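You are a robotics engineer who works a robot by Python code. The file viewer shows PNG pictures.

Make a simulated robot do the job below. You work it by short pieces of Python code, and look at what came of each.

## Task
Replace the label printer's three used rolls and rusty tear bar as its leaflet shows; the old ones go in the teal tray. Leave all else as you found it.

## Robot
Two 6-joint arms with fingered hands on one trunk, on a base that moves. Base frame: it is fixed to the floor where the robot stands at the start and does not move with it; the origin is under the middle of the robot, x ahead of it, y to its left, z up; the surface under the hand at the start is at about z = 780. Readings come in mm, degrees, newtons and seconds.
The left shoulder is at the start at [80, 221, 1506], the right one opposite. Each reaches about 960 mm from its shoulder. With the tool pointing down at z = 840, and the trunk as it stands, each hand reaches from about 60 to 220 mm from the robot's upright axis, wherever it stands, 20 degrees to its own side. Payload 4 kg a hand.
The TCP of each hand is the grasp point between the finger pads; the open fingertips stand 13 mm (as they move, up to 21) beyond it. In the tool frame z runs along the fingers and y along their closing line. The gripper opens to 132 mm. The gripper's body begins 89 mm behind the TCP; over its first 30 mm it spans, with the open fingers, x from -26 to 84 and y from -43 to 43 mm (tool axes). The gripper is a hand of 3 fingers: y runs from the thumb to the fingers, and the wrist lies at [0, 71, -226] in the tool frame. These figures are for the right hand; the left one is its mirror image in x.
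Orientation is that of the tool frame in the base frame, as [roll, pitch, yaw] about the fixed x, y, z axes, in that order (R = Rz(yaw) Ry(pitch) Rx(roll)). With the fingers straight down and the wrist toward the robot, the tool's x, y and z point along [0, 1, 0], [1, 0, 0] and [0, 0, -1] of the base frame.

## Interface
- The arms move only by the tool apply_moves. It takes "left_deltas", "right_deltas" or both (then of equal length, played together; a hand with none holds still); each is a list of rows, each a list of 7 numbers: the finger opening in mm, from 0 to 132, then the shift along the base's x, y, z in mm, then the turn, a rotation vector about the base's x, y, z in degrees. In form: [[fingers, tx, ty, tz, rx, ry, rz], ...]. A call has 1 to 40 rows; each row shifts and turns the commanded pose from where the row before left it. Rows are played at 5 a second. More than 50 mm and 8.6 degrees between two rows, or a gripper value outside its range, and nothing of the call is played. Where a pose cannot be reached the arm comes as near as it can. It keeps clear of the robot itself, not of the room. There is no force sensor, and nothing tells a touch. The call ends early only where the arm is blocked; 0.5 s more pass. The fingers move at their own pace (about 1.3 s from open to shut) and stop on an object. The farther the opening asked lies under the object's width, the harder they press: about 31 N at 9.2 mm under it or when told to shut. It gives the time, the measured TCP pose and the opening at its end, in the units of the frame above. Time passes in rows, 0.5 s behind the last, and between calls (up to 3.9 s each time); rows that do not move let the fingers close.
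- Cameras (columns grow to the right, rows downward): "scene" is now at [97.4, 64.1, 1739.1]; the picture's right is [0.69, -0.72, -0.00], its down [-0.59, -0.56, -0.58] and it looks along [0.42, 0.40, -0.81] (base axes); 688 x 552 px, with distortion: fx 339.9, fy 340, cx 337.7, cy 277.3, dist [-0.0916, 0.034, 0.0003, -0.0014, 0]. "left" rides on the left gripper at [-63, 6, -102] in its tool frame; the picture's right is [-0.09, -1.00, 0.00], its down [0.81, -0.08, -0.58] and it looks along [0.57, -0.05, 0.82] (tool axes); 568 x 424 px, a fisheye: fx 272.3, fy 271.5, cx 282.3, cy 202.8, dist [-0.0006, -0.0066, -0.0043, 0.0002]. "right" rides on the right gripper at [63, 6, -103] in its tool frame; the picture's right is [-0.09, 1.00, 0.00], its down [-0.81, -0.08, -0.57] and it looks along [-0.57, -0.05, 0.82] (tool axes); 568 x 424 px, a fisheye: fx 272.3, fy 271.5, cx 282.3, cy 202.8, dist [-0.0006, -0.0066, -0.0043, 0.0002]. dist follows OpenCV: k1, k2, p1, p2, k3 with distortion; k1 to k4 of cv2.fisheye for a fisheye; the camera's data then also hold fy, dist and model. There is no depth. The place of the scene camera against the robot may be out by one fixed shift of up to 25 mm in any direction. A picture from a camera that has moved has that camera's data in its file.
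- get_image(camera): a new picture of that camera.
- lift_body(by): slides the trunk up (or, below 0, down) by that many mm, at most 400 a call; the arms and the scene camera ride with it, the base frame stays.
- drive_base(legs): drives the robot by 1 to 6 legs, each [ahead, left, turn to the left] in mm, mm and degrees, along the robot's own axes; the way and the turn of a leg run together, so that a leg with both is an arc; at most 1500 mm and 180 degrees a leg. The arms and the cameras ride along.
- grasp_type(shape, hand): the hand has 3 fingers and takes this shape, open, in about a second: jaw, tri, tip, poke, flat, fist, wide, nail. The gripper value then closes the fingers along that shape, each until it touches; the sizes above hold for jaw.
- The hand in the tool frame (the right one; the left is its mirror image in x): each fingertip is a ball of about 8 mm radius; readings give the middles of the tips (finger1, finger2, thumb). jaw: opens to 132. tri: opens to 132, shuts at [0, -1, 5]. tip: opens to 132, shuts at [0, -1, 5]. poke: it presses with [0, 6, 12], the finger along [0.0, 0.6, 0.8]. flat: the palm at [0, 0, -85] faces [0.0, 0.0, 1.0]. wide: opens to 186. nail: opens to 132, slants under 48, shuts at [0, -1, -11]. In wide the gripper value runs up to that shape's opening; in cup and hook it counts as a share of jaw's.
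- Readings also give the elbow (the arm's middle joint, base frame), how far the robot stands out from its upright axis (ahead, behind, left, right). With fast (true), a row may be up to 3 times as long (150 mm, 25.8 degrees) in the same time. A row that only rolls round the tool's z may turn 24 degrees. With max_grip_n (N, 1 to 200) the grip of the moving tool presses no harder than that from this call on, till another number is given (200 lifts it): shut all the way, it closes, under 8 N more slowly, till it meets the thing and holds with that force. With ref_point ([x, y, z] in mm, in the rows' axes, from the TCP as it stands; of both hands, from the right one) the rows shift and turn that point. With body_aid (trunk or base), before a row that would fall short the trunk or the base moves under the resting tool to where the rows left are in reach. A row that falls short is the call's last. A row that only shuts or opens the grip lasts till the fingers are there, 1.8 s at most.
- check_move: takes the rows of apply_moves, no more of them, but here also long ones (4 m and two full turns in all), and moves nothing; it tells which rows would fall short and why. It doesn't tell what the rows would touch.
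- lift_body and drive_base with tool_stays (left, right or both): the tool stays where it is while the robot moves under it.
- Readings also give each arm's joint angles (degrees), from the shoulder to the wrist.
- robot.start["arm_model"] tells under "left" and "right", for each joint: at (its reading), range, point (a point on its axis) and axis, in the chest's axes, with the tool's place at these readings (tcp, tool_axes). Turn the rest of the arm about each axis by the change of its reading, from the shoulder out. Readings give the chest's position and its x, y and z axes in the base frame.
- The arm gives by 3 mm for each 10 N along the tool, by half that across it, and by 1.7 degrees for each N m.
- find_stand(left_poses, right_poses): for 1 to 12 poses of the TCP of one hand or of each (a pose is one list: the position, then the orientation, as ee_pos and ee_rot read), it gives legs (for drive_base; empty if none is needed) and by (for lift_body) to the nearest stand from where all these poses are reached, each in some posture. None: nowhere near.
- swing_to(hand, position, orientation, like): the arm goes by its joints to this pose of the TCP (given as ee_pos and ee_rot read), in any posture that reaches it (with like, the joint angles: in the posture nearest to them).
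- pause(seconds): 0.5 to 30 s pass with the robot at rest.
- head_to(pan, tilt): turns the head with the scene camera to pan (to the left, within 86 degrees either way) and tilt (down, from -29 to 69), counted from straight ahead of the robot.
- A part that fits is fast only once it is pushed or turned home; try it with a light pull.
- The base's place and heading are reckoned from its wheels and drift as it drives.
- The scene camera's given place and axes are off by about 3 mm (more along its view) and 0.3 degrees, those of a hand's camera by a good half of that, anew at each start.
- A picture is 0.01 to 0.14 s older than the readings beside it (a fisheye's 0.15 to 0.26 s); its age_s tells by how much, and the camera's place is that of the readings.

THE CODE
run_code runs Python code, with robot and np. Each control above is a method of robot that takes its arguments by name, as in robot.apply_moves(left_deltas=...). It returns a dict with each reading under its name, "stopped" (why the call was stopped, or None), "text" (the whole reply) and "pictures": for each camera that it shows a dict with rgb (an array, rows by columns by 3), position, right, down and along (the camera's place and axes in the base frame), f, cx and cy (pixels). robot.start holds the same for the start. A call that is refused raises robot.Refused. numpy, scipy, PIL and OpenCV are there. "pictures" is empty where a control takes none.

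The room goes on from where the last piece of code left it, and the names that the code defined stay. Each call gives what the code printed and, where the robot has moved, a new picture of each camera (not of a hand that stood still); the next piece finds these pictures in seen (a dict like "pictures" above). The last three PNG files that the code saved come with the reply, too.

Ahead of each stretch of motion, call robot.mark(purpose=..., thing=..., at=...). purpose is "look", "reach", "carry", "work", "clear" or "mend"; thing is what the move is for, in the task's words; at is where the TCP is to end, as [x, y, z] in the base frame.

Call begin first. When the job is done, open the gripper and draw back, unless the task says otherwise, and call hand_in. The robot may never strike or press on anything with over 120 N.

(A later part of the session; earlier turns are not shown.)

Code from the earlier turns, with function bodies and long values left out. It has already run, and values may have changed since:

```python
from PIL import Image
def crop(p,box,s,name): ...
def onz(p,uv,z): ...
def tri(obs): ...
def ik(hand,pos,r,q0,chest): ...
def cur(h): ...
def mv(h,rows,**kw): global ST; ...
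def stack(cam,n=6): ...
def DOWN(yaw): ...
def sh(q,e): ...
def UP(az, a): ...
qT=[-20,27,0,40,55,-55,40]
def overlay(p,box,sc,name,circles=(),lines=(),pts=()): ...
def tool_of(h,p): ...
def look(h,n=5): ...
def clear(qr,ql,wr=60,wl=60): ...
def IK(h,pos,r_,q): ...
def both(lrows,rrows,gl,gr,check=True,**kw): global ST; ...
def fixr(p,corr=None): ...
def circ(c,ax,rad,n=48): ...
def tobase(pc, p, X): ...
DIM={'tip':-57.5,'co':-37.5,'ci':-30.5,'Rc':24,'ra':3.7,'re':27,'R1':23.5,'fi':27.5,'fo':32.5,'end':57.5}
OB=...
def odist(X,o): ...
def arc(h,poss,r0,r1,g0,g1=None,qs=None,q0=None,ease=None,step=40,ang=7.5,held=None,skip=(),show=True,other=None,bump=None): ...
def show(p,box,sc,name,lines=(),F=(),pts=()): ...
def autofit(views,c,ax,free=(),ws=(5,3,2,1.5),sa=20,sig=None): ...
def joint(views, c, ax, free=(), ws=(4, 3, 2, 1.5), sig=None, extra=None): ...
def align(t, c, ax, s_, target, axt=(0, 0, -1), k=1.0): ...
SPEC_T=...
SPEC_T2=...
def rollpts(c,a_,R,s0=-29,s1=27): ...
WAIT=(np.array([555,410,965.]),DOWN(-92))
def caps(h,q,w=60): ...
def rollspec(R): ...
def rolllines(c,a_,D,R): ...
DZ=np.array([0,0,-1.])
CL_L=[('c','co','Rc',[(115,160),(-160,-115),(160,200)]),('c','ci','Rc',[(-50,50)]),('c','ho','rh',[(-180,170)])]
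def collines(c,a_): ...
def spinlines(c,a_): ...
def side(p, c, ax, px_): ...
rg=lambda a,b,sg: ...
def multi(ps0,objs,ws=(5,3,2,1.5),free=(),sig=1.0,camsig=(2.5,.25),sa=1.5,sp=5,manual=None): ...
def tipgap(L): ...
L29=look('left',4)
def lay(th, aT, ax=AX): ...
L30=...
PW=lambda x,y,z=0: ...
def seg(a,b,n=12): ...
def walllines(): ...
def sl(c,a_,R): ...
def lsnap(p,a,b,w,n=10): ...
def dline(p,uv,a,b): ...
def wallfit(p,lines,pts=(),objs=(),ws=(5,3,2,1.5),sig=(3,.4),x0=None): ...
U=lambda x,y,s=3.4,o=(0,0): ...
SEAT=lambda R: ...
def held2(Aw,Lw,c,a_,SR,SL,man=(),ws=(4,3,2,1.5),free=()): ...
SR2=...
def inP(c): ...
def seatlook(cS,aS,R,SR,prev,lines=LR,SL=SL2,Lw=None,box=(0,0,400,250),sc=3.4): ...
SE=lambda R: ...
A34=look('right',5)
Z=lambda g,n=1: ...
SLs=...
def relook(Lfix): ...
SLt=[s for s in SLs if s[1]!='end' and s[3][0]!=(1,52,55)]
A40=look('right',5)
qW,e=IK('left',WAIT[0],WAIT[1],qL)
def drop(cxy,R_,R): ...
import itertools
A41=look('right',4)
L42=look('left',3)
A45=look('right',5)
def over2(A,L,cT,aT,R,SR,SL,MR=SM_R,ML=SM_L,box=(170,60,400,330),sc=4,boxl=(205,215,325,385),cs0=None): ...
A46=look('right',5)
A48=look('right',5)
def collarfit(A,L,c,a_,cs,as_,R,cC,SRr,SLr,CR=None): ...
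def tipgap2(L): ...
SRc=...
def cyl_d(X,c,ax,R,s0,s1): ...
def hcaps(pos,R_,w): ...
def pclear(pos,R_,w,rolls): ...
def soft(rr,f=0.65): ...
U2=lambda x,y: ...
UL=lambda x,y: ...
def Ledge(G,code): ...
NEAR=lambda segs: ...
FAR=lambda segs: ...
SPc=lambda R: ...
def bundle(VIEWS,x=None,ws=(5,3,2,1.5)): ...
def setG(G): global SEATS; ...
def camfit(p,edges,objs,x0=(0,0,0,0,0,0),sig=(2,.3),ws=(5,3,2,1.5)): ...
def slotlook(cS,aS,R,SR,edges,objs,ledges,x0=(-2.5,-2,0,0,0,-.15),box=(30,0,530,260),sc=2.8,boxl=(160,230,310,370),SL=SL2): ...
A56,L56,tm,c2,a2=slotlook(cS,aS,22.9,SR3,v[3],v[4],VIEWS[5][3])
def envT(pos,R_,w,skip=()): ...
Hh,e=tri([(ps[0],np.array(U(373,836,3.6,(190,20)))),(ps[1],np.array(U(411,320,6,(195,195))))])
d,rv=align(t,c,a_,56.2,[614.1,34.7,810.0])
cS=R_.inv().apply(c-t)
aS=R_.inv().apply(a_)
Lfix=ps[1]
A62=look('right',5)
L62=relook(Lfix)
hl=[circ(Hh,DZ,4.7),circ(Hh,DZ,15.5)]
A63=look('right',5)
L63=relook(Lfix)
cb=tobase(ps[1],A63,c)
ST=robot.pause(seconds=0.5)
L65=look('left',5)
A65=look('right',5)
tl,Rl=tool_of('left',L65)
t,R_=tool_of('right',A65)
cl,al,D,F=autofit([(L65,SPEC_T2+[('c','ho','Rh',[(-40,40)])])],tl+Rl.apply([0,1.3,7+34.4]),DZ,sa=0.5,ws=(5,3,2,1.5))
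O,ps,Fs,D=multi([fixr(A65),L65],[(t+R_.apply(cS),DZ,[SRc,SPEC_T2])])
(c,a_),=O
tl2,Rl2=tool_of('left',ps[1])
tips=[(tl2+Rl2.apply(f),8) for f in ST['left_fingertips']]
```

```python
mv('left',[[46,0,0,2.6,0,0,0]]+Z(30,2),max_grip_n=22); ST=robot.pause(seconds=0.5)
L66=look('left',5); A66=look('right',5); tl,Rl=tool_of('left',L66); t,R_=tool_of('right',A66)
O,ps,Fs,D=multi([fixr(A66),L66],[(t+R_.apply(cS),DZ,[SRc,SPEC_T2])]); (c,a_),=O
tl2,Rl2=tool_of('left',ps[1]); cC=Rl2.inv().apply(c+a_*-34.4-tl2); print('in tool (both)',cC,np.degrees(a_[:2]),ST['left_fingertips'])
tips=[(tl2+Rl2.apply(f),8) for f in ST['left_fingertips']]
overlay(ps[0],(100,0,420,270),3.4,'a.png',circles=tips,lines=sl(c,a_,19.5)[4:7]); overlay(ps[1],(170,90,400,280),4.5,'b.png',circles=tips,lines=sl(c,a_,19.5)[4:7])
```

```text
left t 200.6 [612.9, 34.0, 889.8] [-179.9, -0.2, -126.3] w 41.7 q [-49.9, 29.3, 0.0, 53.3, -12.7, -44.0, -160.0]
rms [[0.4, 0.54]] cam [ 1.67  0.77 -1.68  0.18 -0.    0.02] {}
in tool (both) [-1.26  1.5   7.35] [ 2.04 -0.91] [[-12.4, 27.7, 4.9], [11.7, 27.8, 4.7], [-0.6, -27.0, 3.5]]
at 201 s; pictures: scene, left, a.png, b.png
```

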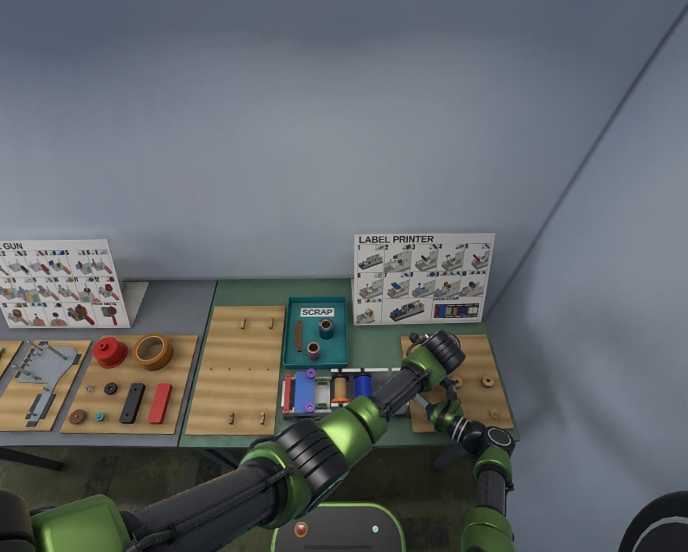

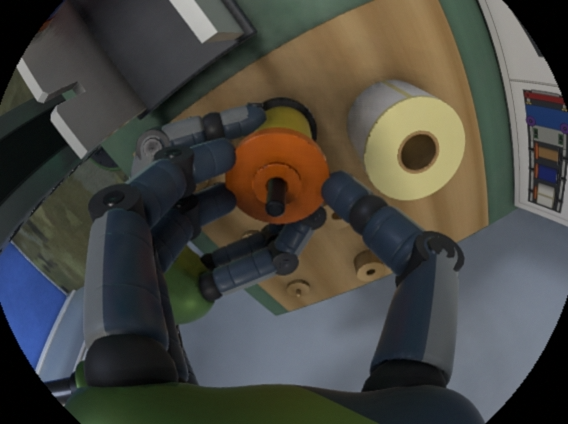

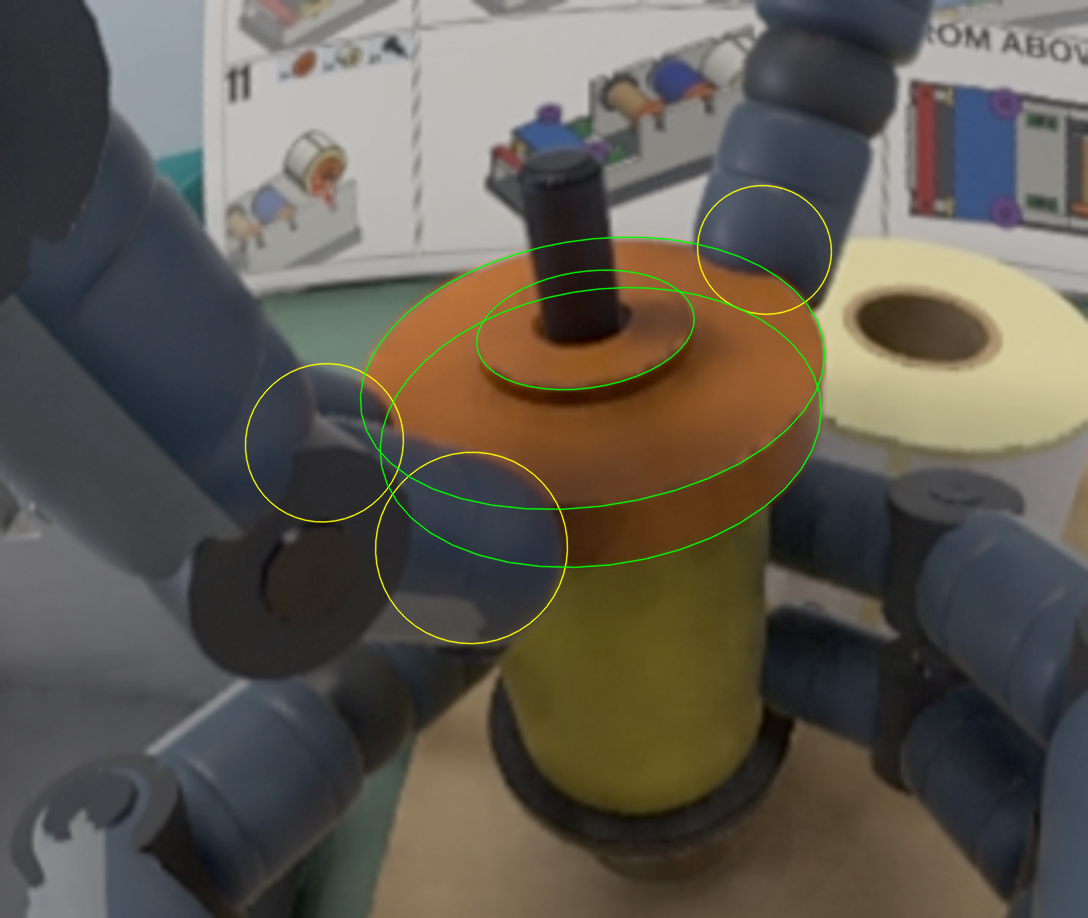

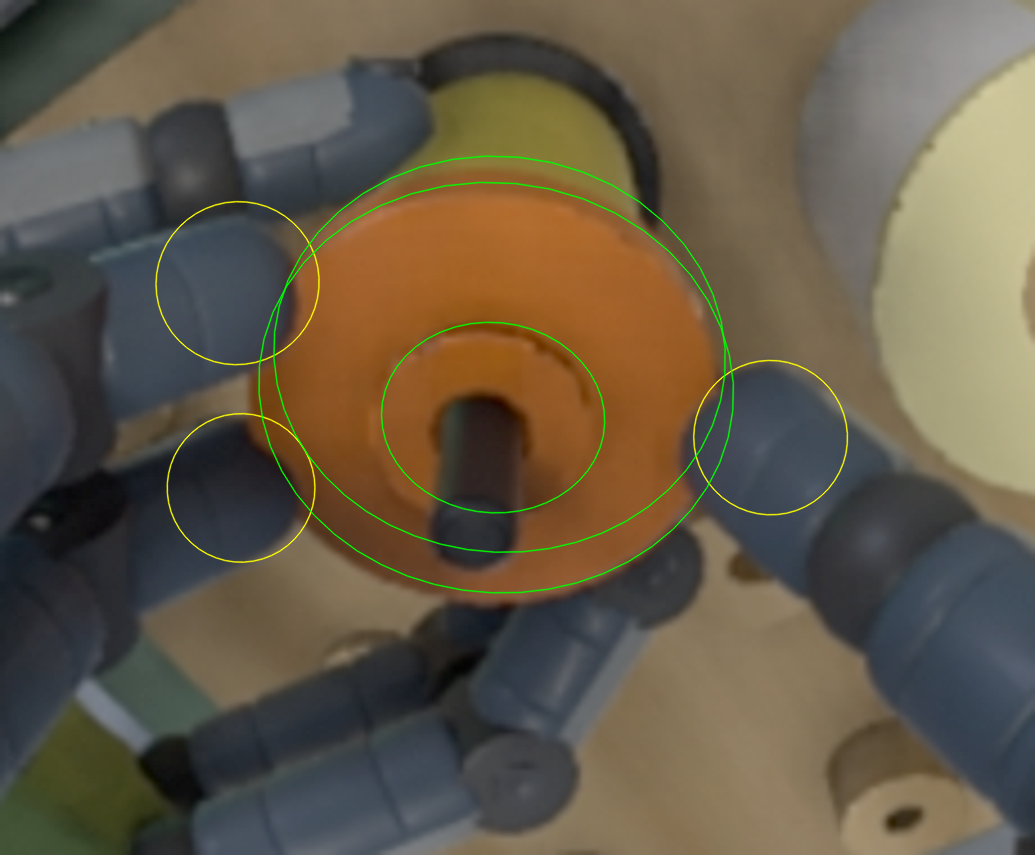

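```python
cl,al,D,F=autofit([(L66,SPEC_T2)],tl+Rl.apply([1,2,9+34.4]),DZ,sa=0.5,ws=(6,4,2,1.5)); cC=Rl.inv().apply(cl+al*-34.4-tl); print('before pull',cC)
p,r=cur('left')
robot.mark(purpose='work',thing='orange collar, pulled off the third spindle',at=[float(x) for x in p+[0,0,38]])
mv('left',[[30,0,0,z,0,0,0] for z in (2,2.5,3,4,6,9,11.5)]); ST=robot.pause(seconds=0.5)
L67=look('left',5); A67=look('right',5); tl,Rl=tool_of('left',L67)
cl,al,D,F=autofit([(L67,CL_L)],tl+Rl.apply(cC)+DZ*34.4,DZ,sa=1.5,ws=(6,4,2,1.5)); print(tl,np.degrees(al[:2]),'in tool',Rl.inv().apply(cl+al*-34.4-tl),ST['left_fingertips'])
show(L67,(170,90,400,280),4.5,'b.png',[circ(cl+al*s_,al,r_) for s_,r_ in ((-38.1,24),(-30.6,24),(-40.9,4.5))],F[0]); crop(A67,(100,0,420,270),3.4,'a.png')
```

```text
rms px 0.27333736907177103 sd [0.18 0.2  0.19 0.23 0.23] {}
before pull [0.27 2.56 7.78]
left t 203.1 [613.5, 36.2, 925.8] [-180.0, -0.2, -126.2] w 40.3 q [-49.8, 27.8, 0.0, 62.0, -11.2, -51.0, -162.3]
rms px 0.34294236509171566 sd [0.3  0.36 0.27 0.43 0.42] {}
[613.39  34.57 927.01] [ 0.75 -1.65] in tool [0.46 2.21 8.26] [[-12.4, 27.7, 4.9], [11.3, 27.6, 5.0], [-0.5, -27.7, 2.8]]
at 204 s; pictures: scene, left, b.png, a.png
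```

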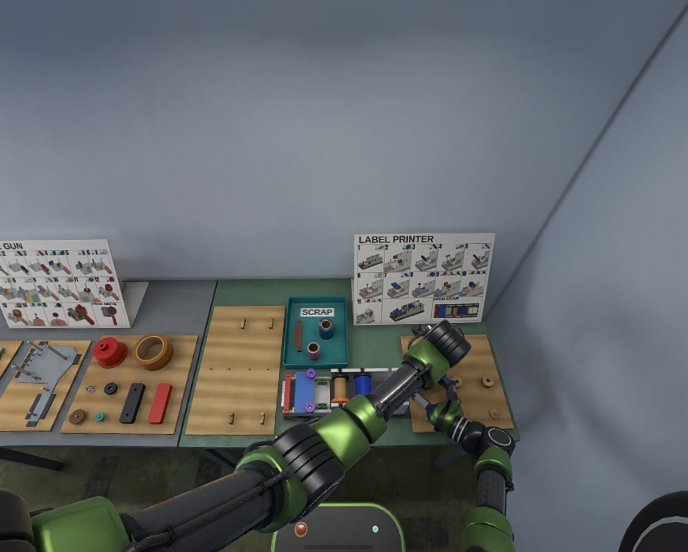

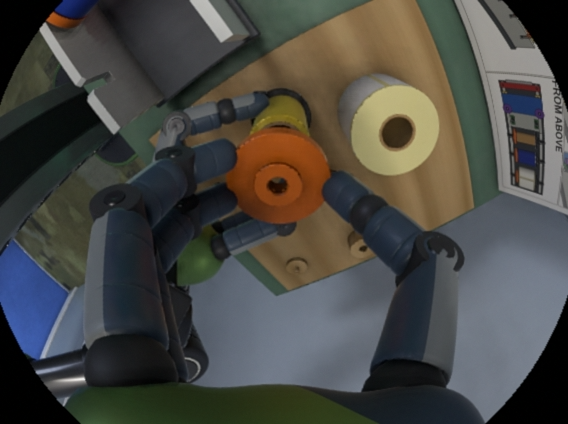

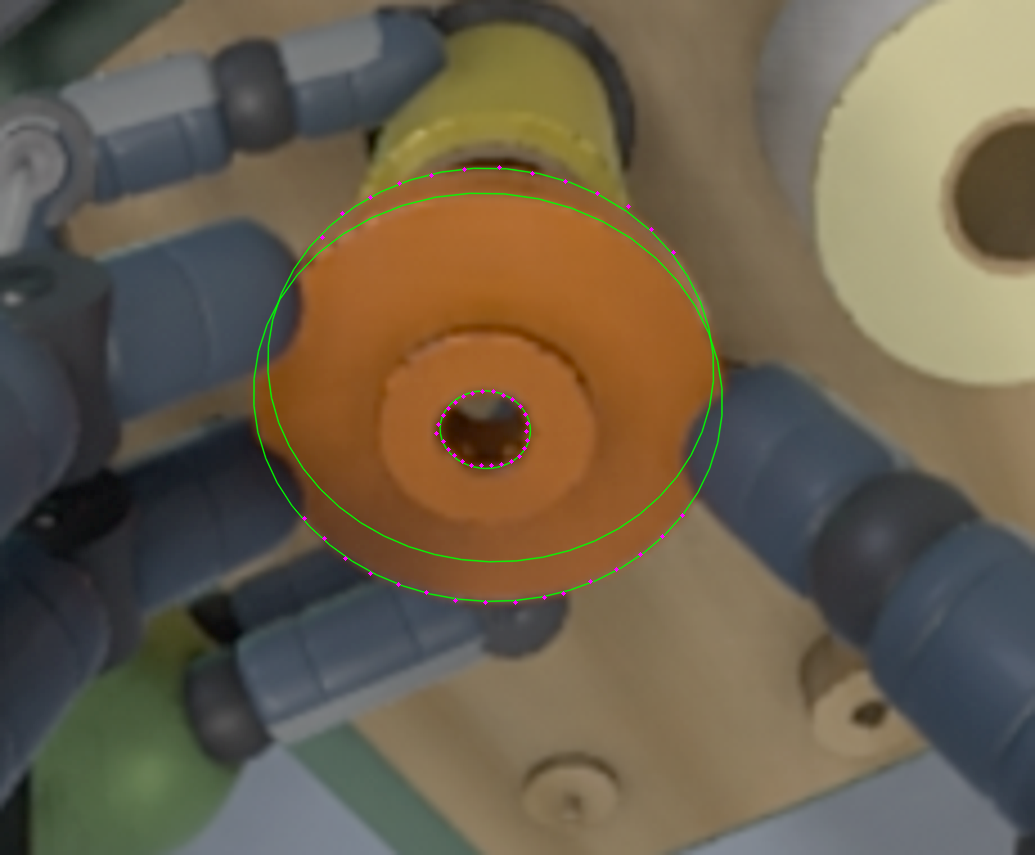

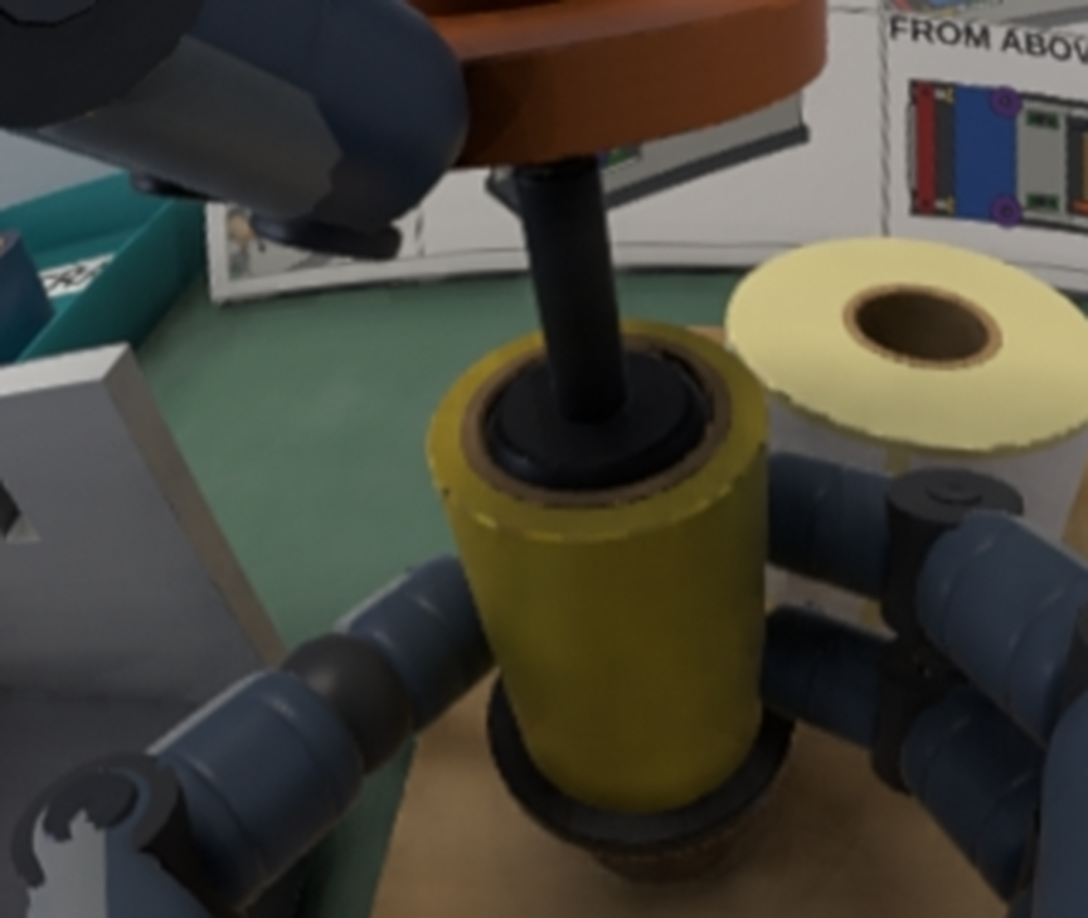

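```python
cC=Rl.inv().apply(cl+al*-34.4-tl); aC=Rl.inv().apply(al)
DIM['Rn']=17.5
c,a_,D,F=autofit([(L30,[('c','top','Rn',[(-170,170)]),('c','top','Rb',[(-170,170)])])],[722,356,810],DZ,sa=0.1,ws=(8,5,3,2)) if False else (None,)*4
print(onz(L56,(372,229),840)); crop(L56,(300,110,520,290),4,'b.png'); S1=stack('scene',3); crop(S1,(270,280,370,380),8,'s.png'); print(onz(S1,(313.5,346),840),onz(S1,(326.5,324.5),840))
Ap=A34; ch=tuple(ST['chest position'])
```

```text
[702.06 350.1  840.  ]
[693.27 347.12 840.  ] [765.15 310.21 840.  ]
at 204 s; pictures: b.png, s.png
```

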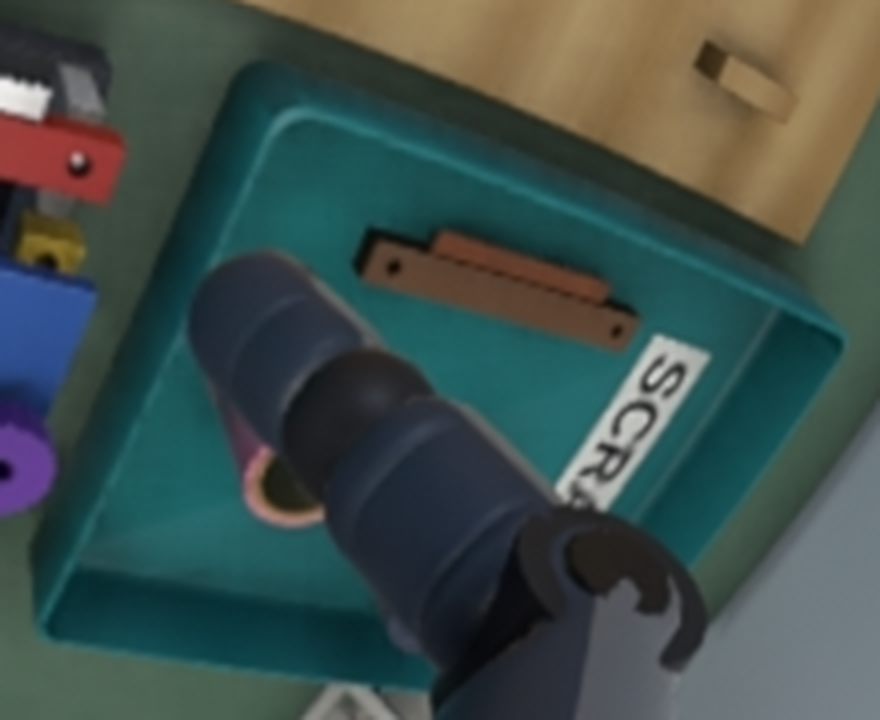

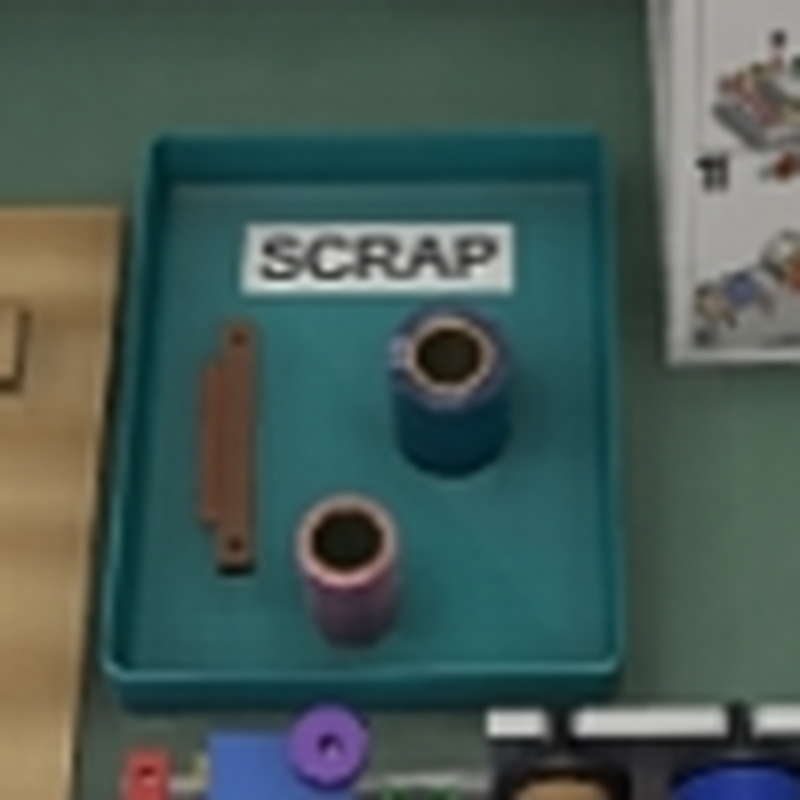

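```python
print('ribbon',onz(L29,(389.5,293.5),840),onz(L42,(330+524/4,60+598/4),840),onz(fixr(A41),(121,124),840),onz(fixr(A45),(120,120),840))
print('pink',onz(fixr(A46),(66,152),840),onz(L56,(300+290/4,110+487/4),840))
DIM['Rn']=17.5
c,a_,D,F=autofit([(L56,[('c','top','Rn',[(-180,170)])])],[705,350,810.5],DZ,sa=0.1,ws=(3,2)); print(c)
show(L56,(330,180,420,260),8,'b.png',rolllines(c,a_,D,17.5),F[0])
```

```text
ribbon [783.08 316.95 840.  ] [782.67 315.98 840.  ] [783.58 312.12 840.  ] [817.07 335.79 840.  ]
pink [705.46 344.29 840.  ] [704.47 346.72 840.  ]
rms px 0.43317943533744496 sd [1.12 1.32 1.69 0.1  0.1 ] {}
[705.26 352.81 812.18]
at 204 s; pictures: b.png
```

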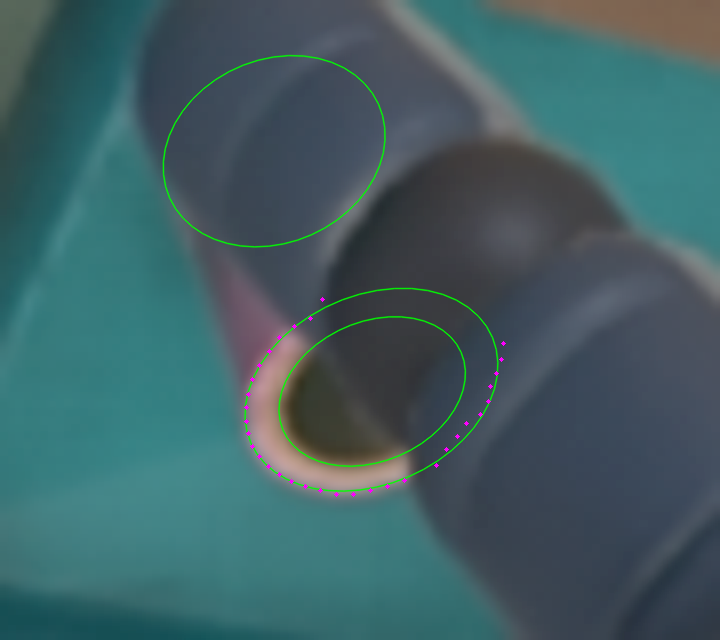

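```python
OB['oldrib']=('c',[783,316],24,841); OB['pink']=('c',[705,349],18,841)
res=[]
for (x,y),az,a in itertools.product([(715,295),(725,295),(735,290),(725,305),(735,300),(755,365),(765,368),(775,370),(800,372),(840,350),(850,320)],(-20,0,20,40,60,80),(50,58,66,74)):
    R_=UP(az,a); tg=drop((x,y),R_,19.5); ec=envT(tg,R_,50,('table',))[0]
    X=tg+R_.apply(rollpts(cS,aS,19.5)); hd=min(float(odist(X,OB[n]).min()) for n in ('oldrib','pink','bar','trayR','trayN'))
    if ec[0]<2 or hd<3: continue
    q,e=IK('right',tg,R_,qT)
    if e>0.5 or abs(q[5])>108 or q[3]<25: continue
    oc=clear(q,qW,50,41)[0]
    if oc[0]>15: res.append((a,-ec[0],x,y,az,ec,round(hd),oc[0],np.round(q).tolist()))
for r_ in sorted(res)[:25]: print(r_)
```

```text
at 204 s; pictures: none, as the robot has not moved
```

```python
res=[]
for (x,y),az,a in itertools.product([(712,298),(722,298),(732,292),(722,306),(732,302),(750,366),(760,368),(775,370),(800,372),(840,350),(850,320)],(-40,-20,0,20,40,60,80),(50,58,66,74,85)):
    R_=UP(az,a); tg=drop((x,y),R_,19.5); ec=envT(tg,R_,46,('table',))[0]
    X=tg+R_.apply(rollpts(cS,aS,19.5)); hd=min(float(odist(X,OB[n]).min()) for n in ('oldrib','pink','bar','trayR','trayN'))
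    if ec[0]<-6 or hd<0: continue
    q,e=IK('right',tg,R_,qT)
    if e>0.5 or abs(q[5])>110: continue
    oc=clear(q,qW,50,41)[0]
    res.append((-min(ec[0],hd),a,x,y,az,ec,round(hd),oc[0],np.round(q).tolist()))
for r_ in sorted(res)[:25]: print(r_)
```

```text
(-5, 58, 722, 298, -40, (5, 'f1a', 'trayR'), 5, 15, [-35.0, 19.0, 0.0, 50.0, 148.0, 25.0, -3.0])
(-3.934244816792951, 66, 722, 298, -40, (4, 'f1a', 'trayR'), 4, 29, [-32.0, 20.0, 0.0, 53.0, -12.0, -28.0, 161.0])
(-3, 74, 722, 298, -40, (3, 'f1a', 'trayR'), 3, 51, [-28.0, 21.0, 0.0, 53.0, 4.0, -31.0, 150.0])
(-2, 50, 722, 298, -40, (2, 'f2m', 'trayN'), 7, 5, [-38.0, 20.0, 0.0, 45.0, 124.0, 25.0, 17.0])
(-2, 74, 712, 298, -40, (2, 'f2a', 'trayN'), 3, 47, [-29.0, 19.0, 0.0, 55.0, 4.0, -32.0, 151.0])
(-2, 85, 722, 298, -40, (2, 'f1a', 'trayR'), 3, 88, [-24.0, 24.0, 0.0, 48.0, 22.0, -36.0, 138.0])
(-1.3836556315985291, 85, 712, 298, -40, (2, 'f1a', 'trayR'), 1, 83, [-24.0, 22.0, 0.0, 52.0, 21.0, -37.0, 140.0])
(-1, 50, 732, 302, -40, (1, 'tha', 'oldrib'), 3, -3, [-38.0, 23.0, 0.0, 41.0, 121.0, 24.0, 19.0])
(-1, 58, 732, 302, -40, (1, 'tha', 'oldrib'), 2, 9, [-35.0, 22.0, 0.0, 47.0, 147.0, 24.0, -2.0])
(-1, 66, 732, 302, -40, (1, 'tha', 'oldrib'), 1, 27, [-32.0, 22.0, 0.0, 49.0, -12.0, -26.0, 161.0])
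(-0.8867566099347677, 74, 732, 302, -40, (1, 'tha', 'oldrib'), 1, 51, [-28.0, 23.0, 0.0, 49.0, 5.0, -30.0, 149.0])
(-0.0, 50, 722, 306, -40, (2, 'f2m', 'trayN'), 0, -2, [-39.0, 22.0, 0.0, 43.0, 122.0, 25.0, 19.0])
(0, 50, 750, 366, 0, (0, 'f1a', 'oldrib'), 1, 34, [-31.0, 22.0, 0.0, 43.0, 54.0, -21.0, 62.0])
(0, 58, 712, 298, 60, (0, 'f2a', 'trayR'), 3, 137, [-11.0, 36.0, 0.0, 22.0, 48.0, -81.0, 11.0])
(-0.0, 58, 722, 306, -40, (6, 'f2m', 'trayN'), 0, 7, [-36.0, 20.0, 0.0, 49.0, 146.0, 25.0, -1.0])
(0, 58, 750, 366, 0, (0, 'f1a', 'oldrib'), 0, 40, [-29.0, 25.0, 0.0, 42.0, 47.0, -29.0, 73.0])
(-0.0, 66, 722, 306, -40, (8, 'f2m', 'trayN'), 0, 22, [-33.0, 20.0, 0.0, 51.0, -13.0, -27.0, 163.0])
(-0.0, 66, 732, 302, -20, (2, 'thm', 'pink'), 0, 66, [-27.0, 18.0, 0.0, 55.0, 24.0, -31.0, 112.0])
(-0.0, 74, 722, 306, -40, (11, 'f1a', 'trayR'), 0, 44, [-29.0, 22.0, 0.0, 51.0, 3.0, -31.0, 151.0])
(-0.0, 74, 732, 302, -20, (5, 'f1a', 'trayR'), 0, 83, [-25.0, 22.0, 0.0, 51.0, 30.0, -38.0, 110.0])
(-0.0, 85, 722, 306, -40, (9, 'f1a', 'trayR'), 0, 81, [-25.0, 25.0, 0.0, 47.0, 22.0, -36.0, 139.0])
(0, 85, 722, 306, -20, (0, 'thm', 'pink'), 0, 99, [-22.0, 27.0, 0.0, 44.0, 37.0, -45.0, 109.0])
(0, 85, 732, 302, -40, (0, 'thm', 'oldrib'), 1, 89, [-24.0, 27.0, 0.0, 44.0, 23.0, -35.0, 137.0])
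(-0.0, 85, 732, 302, -20, (3, 'f1a', 'trayR'), 0, 109, [-21.0, 29.0, 0.0, 40.0, 39.0, -45.0, 107.0])
(1, 50, 732, 292, -40, (-1, 'tha', 'oldrib'), 9, 7, [-37.0, 21.0, 0.0, 44.0, 124.0, 24.0, 16.0])
at 204 s; pictures: none, as the robot has not moved
```

```python
rng=np.random.default_rng(1); RP=rollpts(cS,aS,19.5)
OB['printer']=('b',[522,97,780],[626,300,884]); OB['head']=('b',[518,300,780],[629,432,866])
def score(v):
    x,y,az,a=v; R_=UP(az,a); tg=drop((x,y),R_,19.5); ec=envT(tg,R_,45,('table',))[0]
    X=tg+R_.apply(RP); hd=min(float(odist(X,OB[n]).min()) for n in ('oldrib','pink','bar','trayR','trayN','trayL','trayF'))
    w=tg+R_.apply([0,71,-226]); return ec,hd,np.linalg.norm(w-np.array([200,61,1506])),tg,R_
res=[]
for i in range(6000):
    v=(rng.uniform(690,875),rng.uniform(278,385),rng.uniform(-45,70),rng.uniform(40,75)); 
    R_=UP(v[2],v[3]); w=np.array([v[0],v[1],820])+R_.apply([0,71,-226])
    if np.linalg.norm(w-np.array([200,61,1506]))>775: continue
    ec,hd,rch,tg,R_=score(v)
    if min(ec[0],hd)>=3: res.append((-min(ec[0],hd),np.round(v).tolist(),ec,round(hd),round(rch)))
for r_ in sorted(res)[:40]:
    v=r_[1]; _,_,_,tg,R_=score(v); q,e=IK('right',tg,R_,qT); print(r_,sh(q,e),clear(q,qW,50,41)[0][0])
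```

```text
(-15.739426228627375, [858.0, 340.0, 8.0, 54.0], (17, 'f2b', 'oldrib'), 16, 756) [-21, 42, 0, 12, 73, -33, 32] ERR 38 118
(-15, [857.0, 337.0, 19.0, 52.0], (15, 'f1a', 'trayF'), 17, 762) [-18, 42, 0, 12, 71, -42, 24] ERR 42 130
(-14.840229602345879, [846.0, 347.0, 17.0, 55.0], (15, 'f2m', 'oldrib'), 15, 757) [-20, 43, 0, 12, 69, -40, 30] ERR 37 118
(-14.839718810800292, [853.0, 343.0, 8.0, 59.0], (17, 'f2m', 'oldrib'), 15, 760) [-21, 43, 0, 12, 67, -35, 41] ERR 40 119
(-14.673780403168529, [858.0, 326.0, -4.0, 55.0], (16, 'f2b', 'oldrib'), 15, 750) [-22, 42, 0, 12, 74, -23, 40] ERR 32 104
(-14.368170727413661, [860.0, 336.0, 7.0, 55.0], (17, 'f1a', 'trayF'), 14, 758) [-20, 43, 0, 12, 72, -33, 34] ERR 38 121
(-14.282156754699317, [859.0, 336.0, 5.0, 55.0], (18, 'f2b', 'oldrib'), 14, 756) [-21, 42, 0, 12, 72, -31, 35] ERR 37 116
(-14.262896779722645, [862.0, 324.0, -1.0, 54.0], (17, 'f2m', 'trayR'), 14, 752) [-21, 42, 0, 12, 75, -26, 36] ERR 34 113
(-14, [848.0, 354.0, 23.0, 55.0], (14, 'tha', 'bar'), 20, 766) [-19, 43, 0, 12, 67, -45, 27] ERR 45 118
(-13, [849.0, 356.0, 24.0, 50.0], (13, 'tha', 'bar'), 23, 765) [-19, 42, 0, 12, 72, -44, 19] ERR 44 117
(-13, [852.0, 315.0, -12.0, 55.0], (13, 'f2b', 'oldrib'), 14, 744) [-23, 42, 0, 12, 76, -16, 44] ERR 25 93
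(-13, [855.0, 328.0, 29.0, 54.0], (13, 'f1a', 'trayF'), 18, 771) [-15, 43, 0, 12, 64, -51, 22] ERR 50 143
(-13, [858.0, 353.0, 19.0, 46.0], (13, 'f2b', 'oldrib'), 20, 764) [-19, 41, 0, 12, 79, -39, 14] ERR 45 118
(-13, [860.0, 313.0, -13.0, 53.0], (13, 'f2m', 'trayR'), 15, 748) [-23, 42, 0, 12, 80, -15, 39] ERR 30 92
(-13, [865.0, 332.0, 7.0, 49.0], (13, 'f1a', 'trayF'), 17, 757) [-20, 41, 0, 12, 81, -30, 22] ERR 38 120
(-12.743867670184322, [851.0, 326.0, 17.0, 58.0], (15, 'f2m', 'trayR'), 13, 759) [-17, 43, 0, 12, 65, -43, 33] ERR 39 135
(-12.681775342039828, [848.0, 337.0, 5.0, 60.0], (13, 'f2m', 'oldrib'), 13, 753) [-21, 43, 0, 12, 66, -33, 44] ERR 34 118
(-12, [834.0, 361.0, 34.0, 54.0], (12, 'tha', 'bar'), 13, 771) [-18, 43, 0, 12, 64, -52, 21] ERR 48 116
(-12, [837.0, 362.0, 29.0, 55.0], (12, 'tha', 'bar'), 15, 767) [-19, 43, 0, 12, 65, -49, 25] ERR 46 113
(-12, [838.0, 361.0, 28.0, 56.0], (12, 'tha', 'bar'), 15, 766) [-19, 43, 0, 12, 64, -48, 27] ERR 46 113
(-12, [848.0, 338.0, 9.0, 52.0], (12, 'f2b', 'oldrib'), 14, 749) [-21, 41, 0, 12, 76, -33, 27] ERR 30 117
(-12, [860.0, 352.0, 16.0, 58.0], (12, 'f1a', 'trayF'), 13, 771) [-20, 44, 0, 12, 66, -40, 36] ERR 50 119
(-12, [860.0, 360.0, 20.0, 52.0], (12, 'f1a', 'trayF'), 16, 771) [-20, 43, 0, 12, 71, -41, 25] ERR 50 115
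(-11.388751939542184, [862.0, 341.0, 9.0, 59.0], (14, 'f1a', 'trayF'), 11, 765) [-20, 44, 0, 12, 66, -36, 40] ERR 46 124
(-11.37767573723778, [855.0, 328.0, 5.0, 63.0], (21, 'f2m', 'trayR'), 11, 761) [-20, 44, 0, 12, 63, -36, 48] ERR 40 129
(-11, [837.0, 365.0, 32.0, 54.0], (11, 'tha', 'bar'), 17, 771) [-19, 43, 0, 12, 65, -51, 22] ERR 49 112
(-11, [847.0, 364.0, 12.0, 64.0], (11, 'tha', 'bar'), 14, 770) [-22, 45, 0, 12, 61, -39, 47] ERR 49 107
(-11, [856.0, 320.0, 18.0, 60.0], (11, 'f2m', 'trayR'), 13, 766) [-17, 44, 0, 12, 63, -45, 36] ERR 44 142
(-11, [858.0, 331.0, -5.0, 55.0], (11, 'f2b', 'oldrib'), 15, 751) [-23, 42, 0, 12, 75, -22, 41] ERR 33 98
(-11, [862.0, 348.0, 20.0, 41.0], (11, 'f1a', 'trayF'), 21, 767) [-19, 40, 0, 12, 85, -39, 5] ERR 47 122
(-11, [867.0, 310.0, -15.0, 50.0], (11, 'f2m', 'trayR'), 17, 752) [-24, 41, 0, 12, 91, -12, 28] ERR 34 87
(-11, [870.0, 319.0, -1.0, 54.0], (11, 'f1a', 'trayF'), 14, 757) [-20, 42, 0, 12, 75, -26, 36] ERR 38 120
(-10.99561399565625, [836.0, 354.0, 32.0, 51.0], (15, 'tha', 'bar'), 11, 767) [-17, 42, 0, 12, 67, -51, 18] ERR 44 121
(-10.389925160841486, [842.0, 338.0, 29.0, 44.0], (16, 'thb', 'oldrib'), 10, 762) [-16, 40, 0, 12, 76, -48, 7] ERR 40 133
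(-10.304386816056137, [869.0, 313.0, -5.0, 61.0], (11, 'f2m', 'trayR'), 10, 760) [-20, 44, 0, 12, 65, -27, 52] ERR 41 127
(-10.299813451500825, [842.0, 340.0, 21.0, 47.0], (16, 'f2b', 'oldrib'), 10, 753) [-18, 40, 0, 12, 77, -42, 14] ERR 33 124
(-10.1897966506585, [850.0, 324.0, 7.0, 65.0], (17, 'f2m', 'trayR'), 10, 760) [-19, 44, 0, 12, 60, -39, 49] ERR 40 134
(-10.157495401859752, [860.0, 332.0, 9.0, 62.0], (16, 'f1a', 'trayF'), 10, 765) [-19, 44, 0, 12, 63, -38, 44] ERR 46 131
(-10.01853497537438, [831.0, 359.0, 34.0, 51.0], (12, 'f2b', 'oldrib'), 10, 765) [-18, 42, 0, 12, 67, -52, 17] ERR 44 118
(-10, [848.0, 314.0, -6.0, 46.0], (10, 'f2m', 'trayR'), 12, 739) [-23, 39, 0, 12, 100, -18, 11] ERR 20 94
at 204 s; pictures: none, as the robot has not moved
```

```python
res2=[]
for i in range(5000):
    v=(rng.uniform(700,800),rng.uniform(280,385),rng.uniform(-60,80),rng.uniform(44,85)); 
    R_=UP(v[2],v[3]); w=np.array([v[0],v[1],820])+R_.apply([0,71,-226])
    if np.linalg.norm(w-np.array([200,61,1506]))>712: continue
    ec,hd,rch,tg,R_=score(v)
    if min(ec[0],hd)>=1: res2.append((-round(min(ec[0],hd),1),np.round(v).tolist(),ec,round(hd),round(rch)))
for r_ in sorted(res2)[:25]:
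    v=r_[1]; _,_,_,tg,R_=score(v); q,e=IK('right',tg,R_,qT); print(r_,sh(q,e),clear(q,qW,50,41)[0][0])
```

```text
(-3, [720.0, 297.0, -44.0, 54.0], (3, 'f2m', 'trayN'), 6, 686) [-37, 21, 0, 46, 131, 27, 15] 1
(-2.3, [729.0, 304.0, -36.0, 54.0], (7, 'tha', 'oldrib'), 2, 683) [-36, 20, 0, 48, 142, 22, -2] 12
(-2.2, [723.0, 302.0, -39.0, 57.0], (5, 'thm', 'pink'), 2, 679) [-36, 20, 0, 50, 146, 24, -2] 12
(-2, [717.0, 292.0, -54.0, 69.0], (2, 'f1a', 'trayR'), 6, 679) [-33, 22, 0, 50, 154, 32, 6] 17
(-2, [727.0, 303.0, -33.0, 54.0], (2, 'thm', 'pink'), 3, 678) [-35, 18, 0, 50, 149, 21, -11] 22
(-1.7, [725.0, 301.0, -37.0, 74.0], (6, 'f1a', 'trayR'), 2, 675) [-28, 21, 0, 52, 9, -31, 143] 54
(-1.6, [720.0, 301.0, -42.0, 61.0], (6, 'f2a', 'trayN'), 2, 677) [-35, 20, 0, 51, 152, 27, -4] 12
(-1.2, [715.0, 299.0, -36.0, 80.0], (3, 'f1a', 'trayR'), 1, 672) [-26, 21, 0, 53, 19, -36, 137] 72
(-1.2, [719.0, 299.0, -40.0, 83.0], (3, 'f1a', 'trayR'), 1, 678) [-25, 23, 0, 50, 19, -36, 141] 79
(-1, [717.0, 295.0, -42.0, 71.0], (1, 'f1a', 'trayR'), 5, 669) [-30, 19, 0, 54, -5, -30, 158] 40
(-1, [726.0, 286.0, -50.0, 46.0], (1, 'f1a', 'trayR'), 19, 710) [-40, 28, 0, 30, 104, 33, 42] -20
at 204 s; pictures: none, as the robot has not moved
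```

```python
for v in ((848,314,-6,48),(850,328,-2,50),(850,338,8,50)):
    ec,hd,rch,tg,R_=score(v); e_=R_.as_euler('xyz',degrees=True)
    fs=robot.find_stand(right_poses=[[*map(float,tg),*map(float,e_)]])
    print(v,ec,round(hd),round(rch),{k:fs[k] for k in fs if k in('legs','by','text')})
    for dz in (-40,-60,-80):
        q,e=ik('right',tg,R_,qT,(ch[0],ch[1],ch[2]+dz)); print('  ',dz,sh(q,e))
print(ST['chest position'])
```

```text
(848, 314, -6, 48) (10, 'f2m', 'trayR') 11 738 {'text': 'legs: []\nby: -500.0', 'legs': [], 'by': -500.0}
   -40 [-23, 34, 0, 28, 63, -21, 51]
   -60 [-23, 30, 0, 40, 49, -25, 66]
   -80 [-23, 28, 0, 47, 41, -28, 74]
(850, 328, -2, 50) (9, 'f2b', 'oldrib') 14 743 {'text': 'legs: []\nby: -500.0', 'legs': [], 'by': -500.0}
   -40 [-23, 39, 0, 20, 69, -24, 43]
   -60 [-23, 33, 0, 35, 53, -28, 61]
   -80 [-23, 30, 0, 44, 45, -32, 69]
(850, 338, 8, 50) (11, 'f2b', 'oldrib') 16 748 {'text': 'legs: []\nby: -500.0', 'legs': [], 'by': -500.0}
   -40 [-21, 43, 0, 12, 76, -32, 28] ERR 3
   -60 [-21, 36, 0, 31, 61, -37, 46]
   -80 [-21, 32, 0, 41, 54, -40, 55]
[122.7, 278.2, 1505.9]
at 204 s; pictures: scene
```

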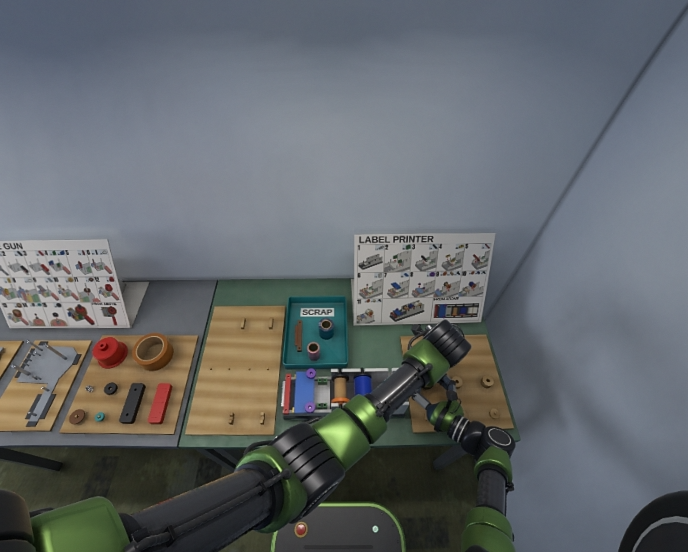

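```python
pl,rl=cur('left'); p0,r0=cur('right'); qr=np.array(ST['right_joint angles']); WH=WAIT[0]+[0,0,70]
lr,Ql=arc('left',[pl,pl+[-1,12,30],[600,150,990],[570,300,1022],WH],rl,WAIT[1],30,step=40,show=False,other=qr)
lift=[3,6,10,13,15,16,17,18]; pad=5
QR=[qr]*pad+[IK('right',p0+[0,0,sum(lift[:k+1])],r0,qr)[0] for k in range(len(lift))]
print([clear(a,Ql[min(k,len(Ql)-1)],36,41)[0][0] for k,a in enumerate(QR)])
rr=Z(24,pad)+[[24,0,0,z,0,0,0] for z in lift]
robot.mark(purpose='carry',thing='used yellow roll, lifted off its spindle (the collar is held aside)',at=[float(x) for x in p0+[0,0,98]])
both(soft(lr),rr,30,24)
OB.update({'spindle':('c',[615,35],5,906),'mand':('c',[615,35],12,878),'flange':('c',[615,35],24,820)})
ec,hd,rch,tgD,Rd=score((857,343,7,51)); print(ec,hd,rch,tgD)
p0,r0=cur('right'); ql=np.array(ST['left_joint angles']); hv=tgD+[0,0,76]
rr,Qr=arc('right',[p0,p0+[14,50,6],[690,200,940],[800,315,915],hv],r0,Rd,24,held=RP,skip=('table',),other=ql,ease=([0,0.1,0.8,1],[0,0.1,1,1]),step=38)
print(robot.check_move(right_deltas=rr)['text'][:200])
```

```text
left 11 rows; ik err 0.0 env (65, 'f1a', 'printer') arms (36, 'cam', 'f2a') j6 80 j7 167
[39, 63, 92, 124, 157, 185, 212, 238, 265, 293, 301, 298, 295]
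left t 207.5 [554.8, 409.6, 1036.7] [-179.8, 0.2, -91.9] w 40.3 q [-17.4, -9.0, 0.0, 128.1, -10.4, -80.1, -166.2]
right t 207.5 [610.3, 35.8, 944.6] [179.4, -71.1, 10.4] w 35.5 q [31.5, -17.2, 0.0, 93.5, 77.3, -80.2, 0.7]
(12, 'f2b', 'oldrib') 17.722181405901683 754.4637876781484 [853.05 343.64 820.17]
[619.  72. 950.] [22, -19, 0, 97, 76, -71, 8] (22, 'held', 'spindle') (276, 'thb', 'f2a')
[633. 106. 950.] [13, -18, 0, 99, 73, -63, 17] (37, 'f2m', 'spindle') (244, 'thb', 'f2a')
[650. 139. 948.] [4, -16, 0, 100, 67, -57, 28] (41, 'held', 'printer') (212, 'thb', 'tha')
[670. 171. 944.] [-3, -12, 0, 98, 60, -54, 40] (45, 'held', 'printer') (184, 'thb', 'tha')
[691. 201. 940.] [-8, -7, 0, 96, 53, -53, 52] (55, 'held', 'printer') (161, 'thb', 'tha')
[713. 230. 936.] [-12, -1, 0, 91, 48, -53, 61] (71, 'held', 'printer') (143, 'palm', 'tha')
[737. 259. 931.] [-16, 5, 0, 85, 45, -53, 67] (69, 'held', 'oldrib') (125, 'palm', 'thm')
[763. 285. 925.] [-18, 11, 0, 77, 43, -52, 70] (50, 'held', 'oldrib') (110, 'link', 'thm')
[791. 308. 917.] [-19, 18, 0, 67, 44, -49, 69] (42, 'held', 'oldrib') (106, 'link', 'thm')
[821. 328. 908.] [-20, 25, 0, 54, 47, -44, 64] (39, 'held', 'oldrib') (114, 'wrist', 'thb')
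[853. 344. 896.] [-21, 36, 0, 34, 56, -38, 53] (47, 'held', 'oldrib') (118, 'wrist', 'thb')
right 11 rows; ik err 0.0 env (22, 'held', 'spindle') arms (106, 'link', 'thm') j6 71 j7 70
every row is in reach
right fingertips at the last pose, as now bent (base frame): [[867.0, 322.0, 900.0], [849.0, 320.0, 885.0], [851.0, 367.0, 894.0]]
at 207 s; pictures: scene, right, left
```

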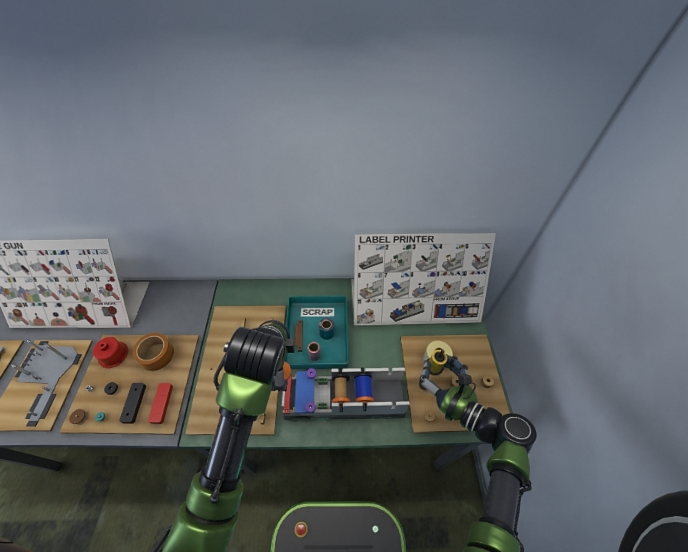

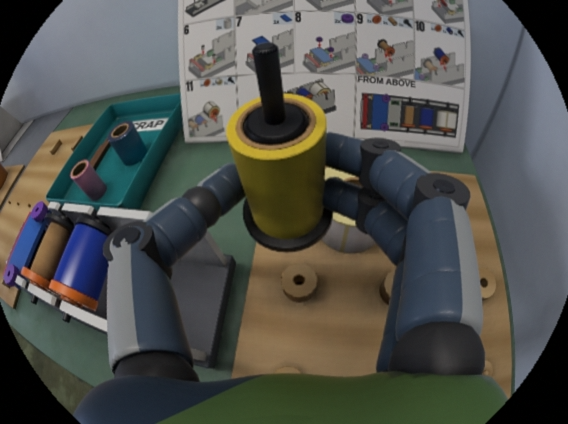

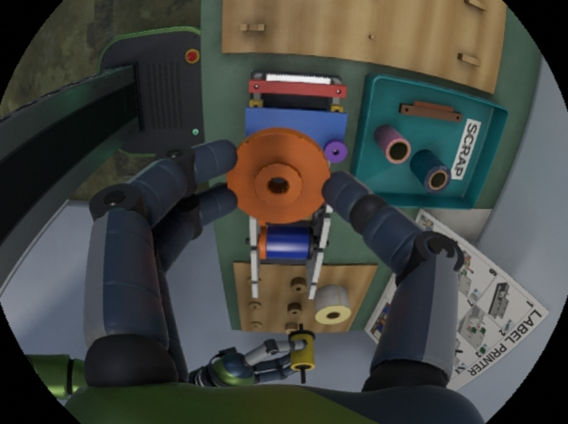

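```python
A68=look('right',5); t,R_=tool_of('right',A68); DIM['Rn']=19.5; DIM['Rb']=12.9
SY=[('c','top','Rn',[(-170,170)]),('s',0,'Rn',[(1,-27,-22),(-1,-27,-22),(1,21,25),(-1,21,25)]),('c','bot','Rn',[(-60,60)])]
SS=[('c','tip','ra',[(100,260)]),('s',0,'ra',[(1,-55,-38),(-1,-55,-38)]),('c','fo','Rc',[(-70,70)])]
for nm,A in (('A67',A67),('A68',A68)):
    t_,Rr=tool_of('right',A); c,a_,D,F=autofit([(fixr(A),SY)],t_+Rr.apply(cS),DZ,sa=2); print(nm,'roll',Rr.inv().apply(c-t_),Rr.inv().apply(a_))
    cs,as_,D,F=autofit([(fixr(A),SS if nm=='A68' else SS[1:])],c,a_,sa=1); print('  spindle',Rr.inv().apply(cs-t_),Rr.inv().apply(as_))
ims=[overlay(A,(205,30,355,270),4,None) for A in (A67,A68)]; Image.fromarray(np.hstack(ims)).save('a.png')
ims=[overlay(A,(220,80,340,170),5.5,None) for A in (A40,A48,A67,A68)]; Image.fromarray(np.vstack([np.hstack(ims[:2]),np.hstack(ims[2:])])).save('b.png')
```

```text
rms px 0.5630440520082547 sd [0.12 0.07 0.14 0.11 0.13] {}
A67 roll [0.72 0.13 5.32] [-0.94  0.01  0.34]
rms px 0.24181036853805302 sd [0.57 0.15 1.09 0.74 0.3 ] {}
  spindle [ 1.05 -0.04  3.54] [-0.93  0.01  0.37]
rms px 0.5961766316666889 sd [0.13 0.07 0.16 0.12 0.13] {}
A68 roll [ 0.52 -0.11  5.53] [-0.94  0.    0.34]
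rms px 0.20651561137682256 sd [0.47 0.13 0.43 0.67 0.26] {}
  spindle [2.6  0.14 2.1 ] [-0.93  0.    0.36]
at 207 s; pictures: a.png, b.png
```

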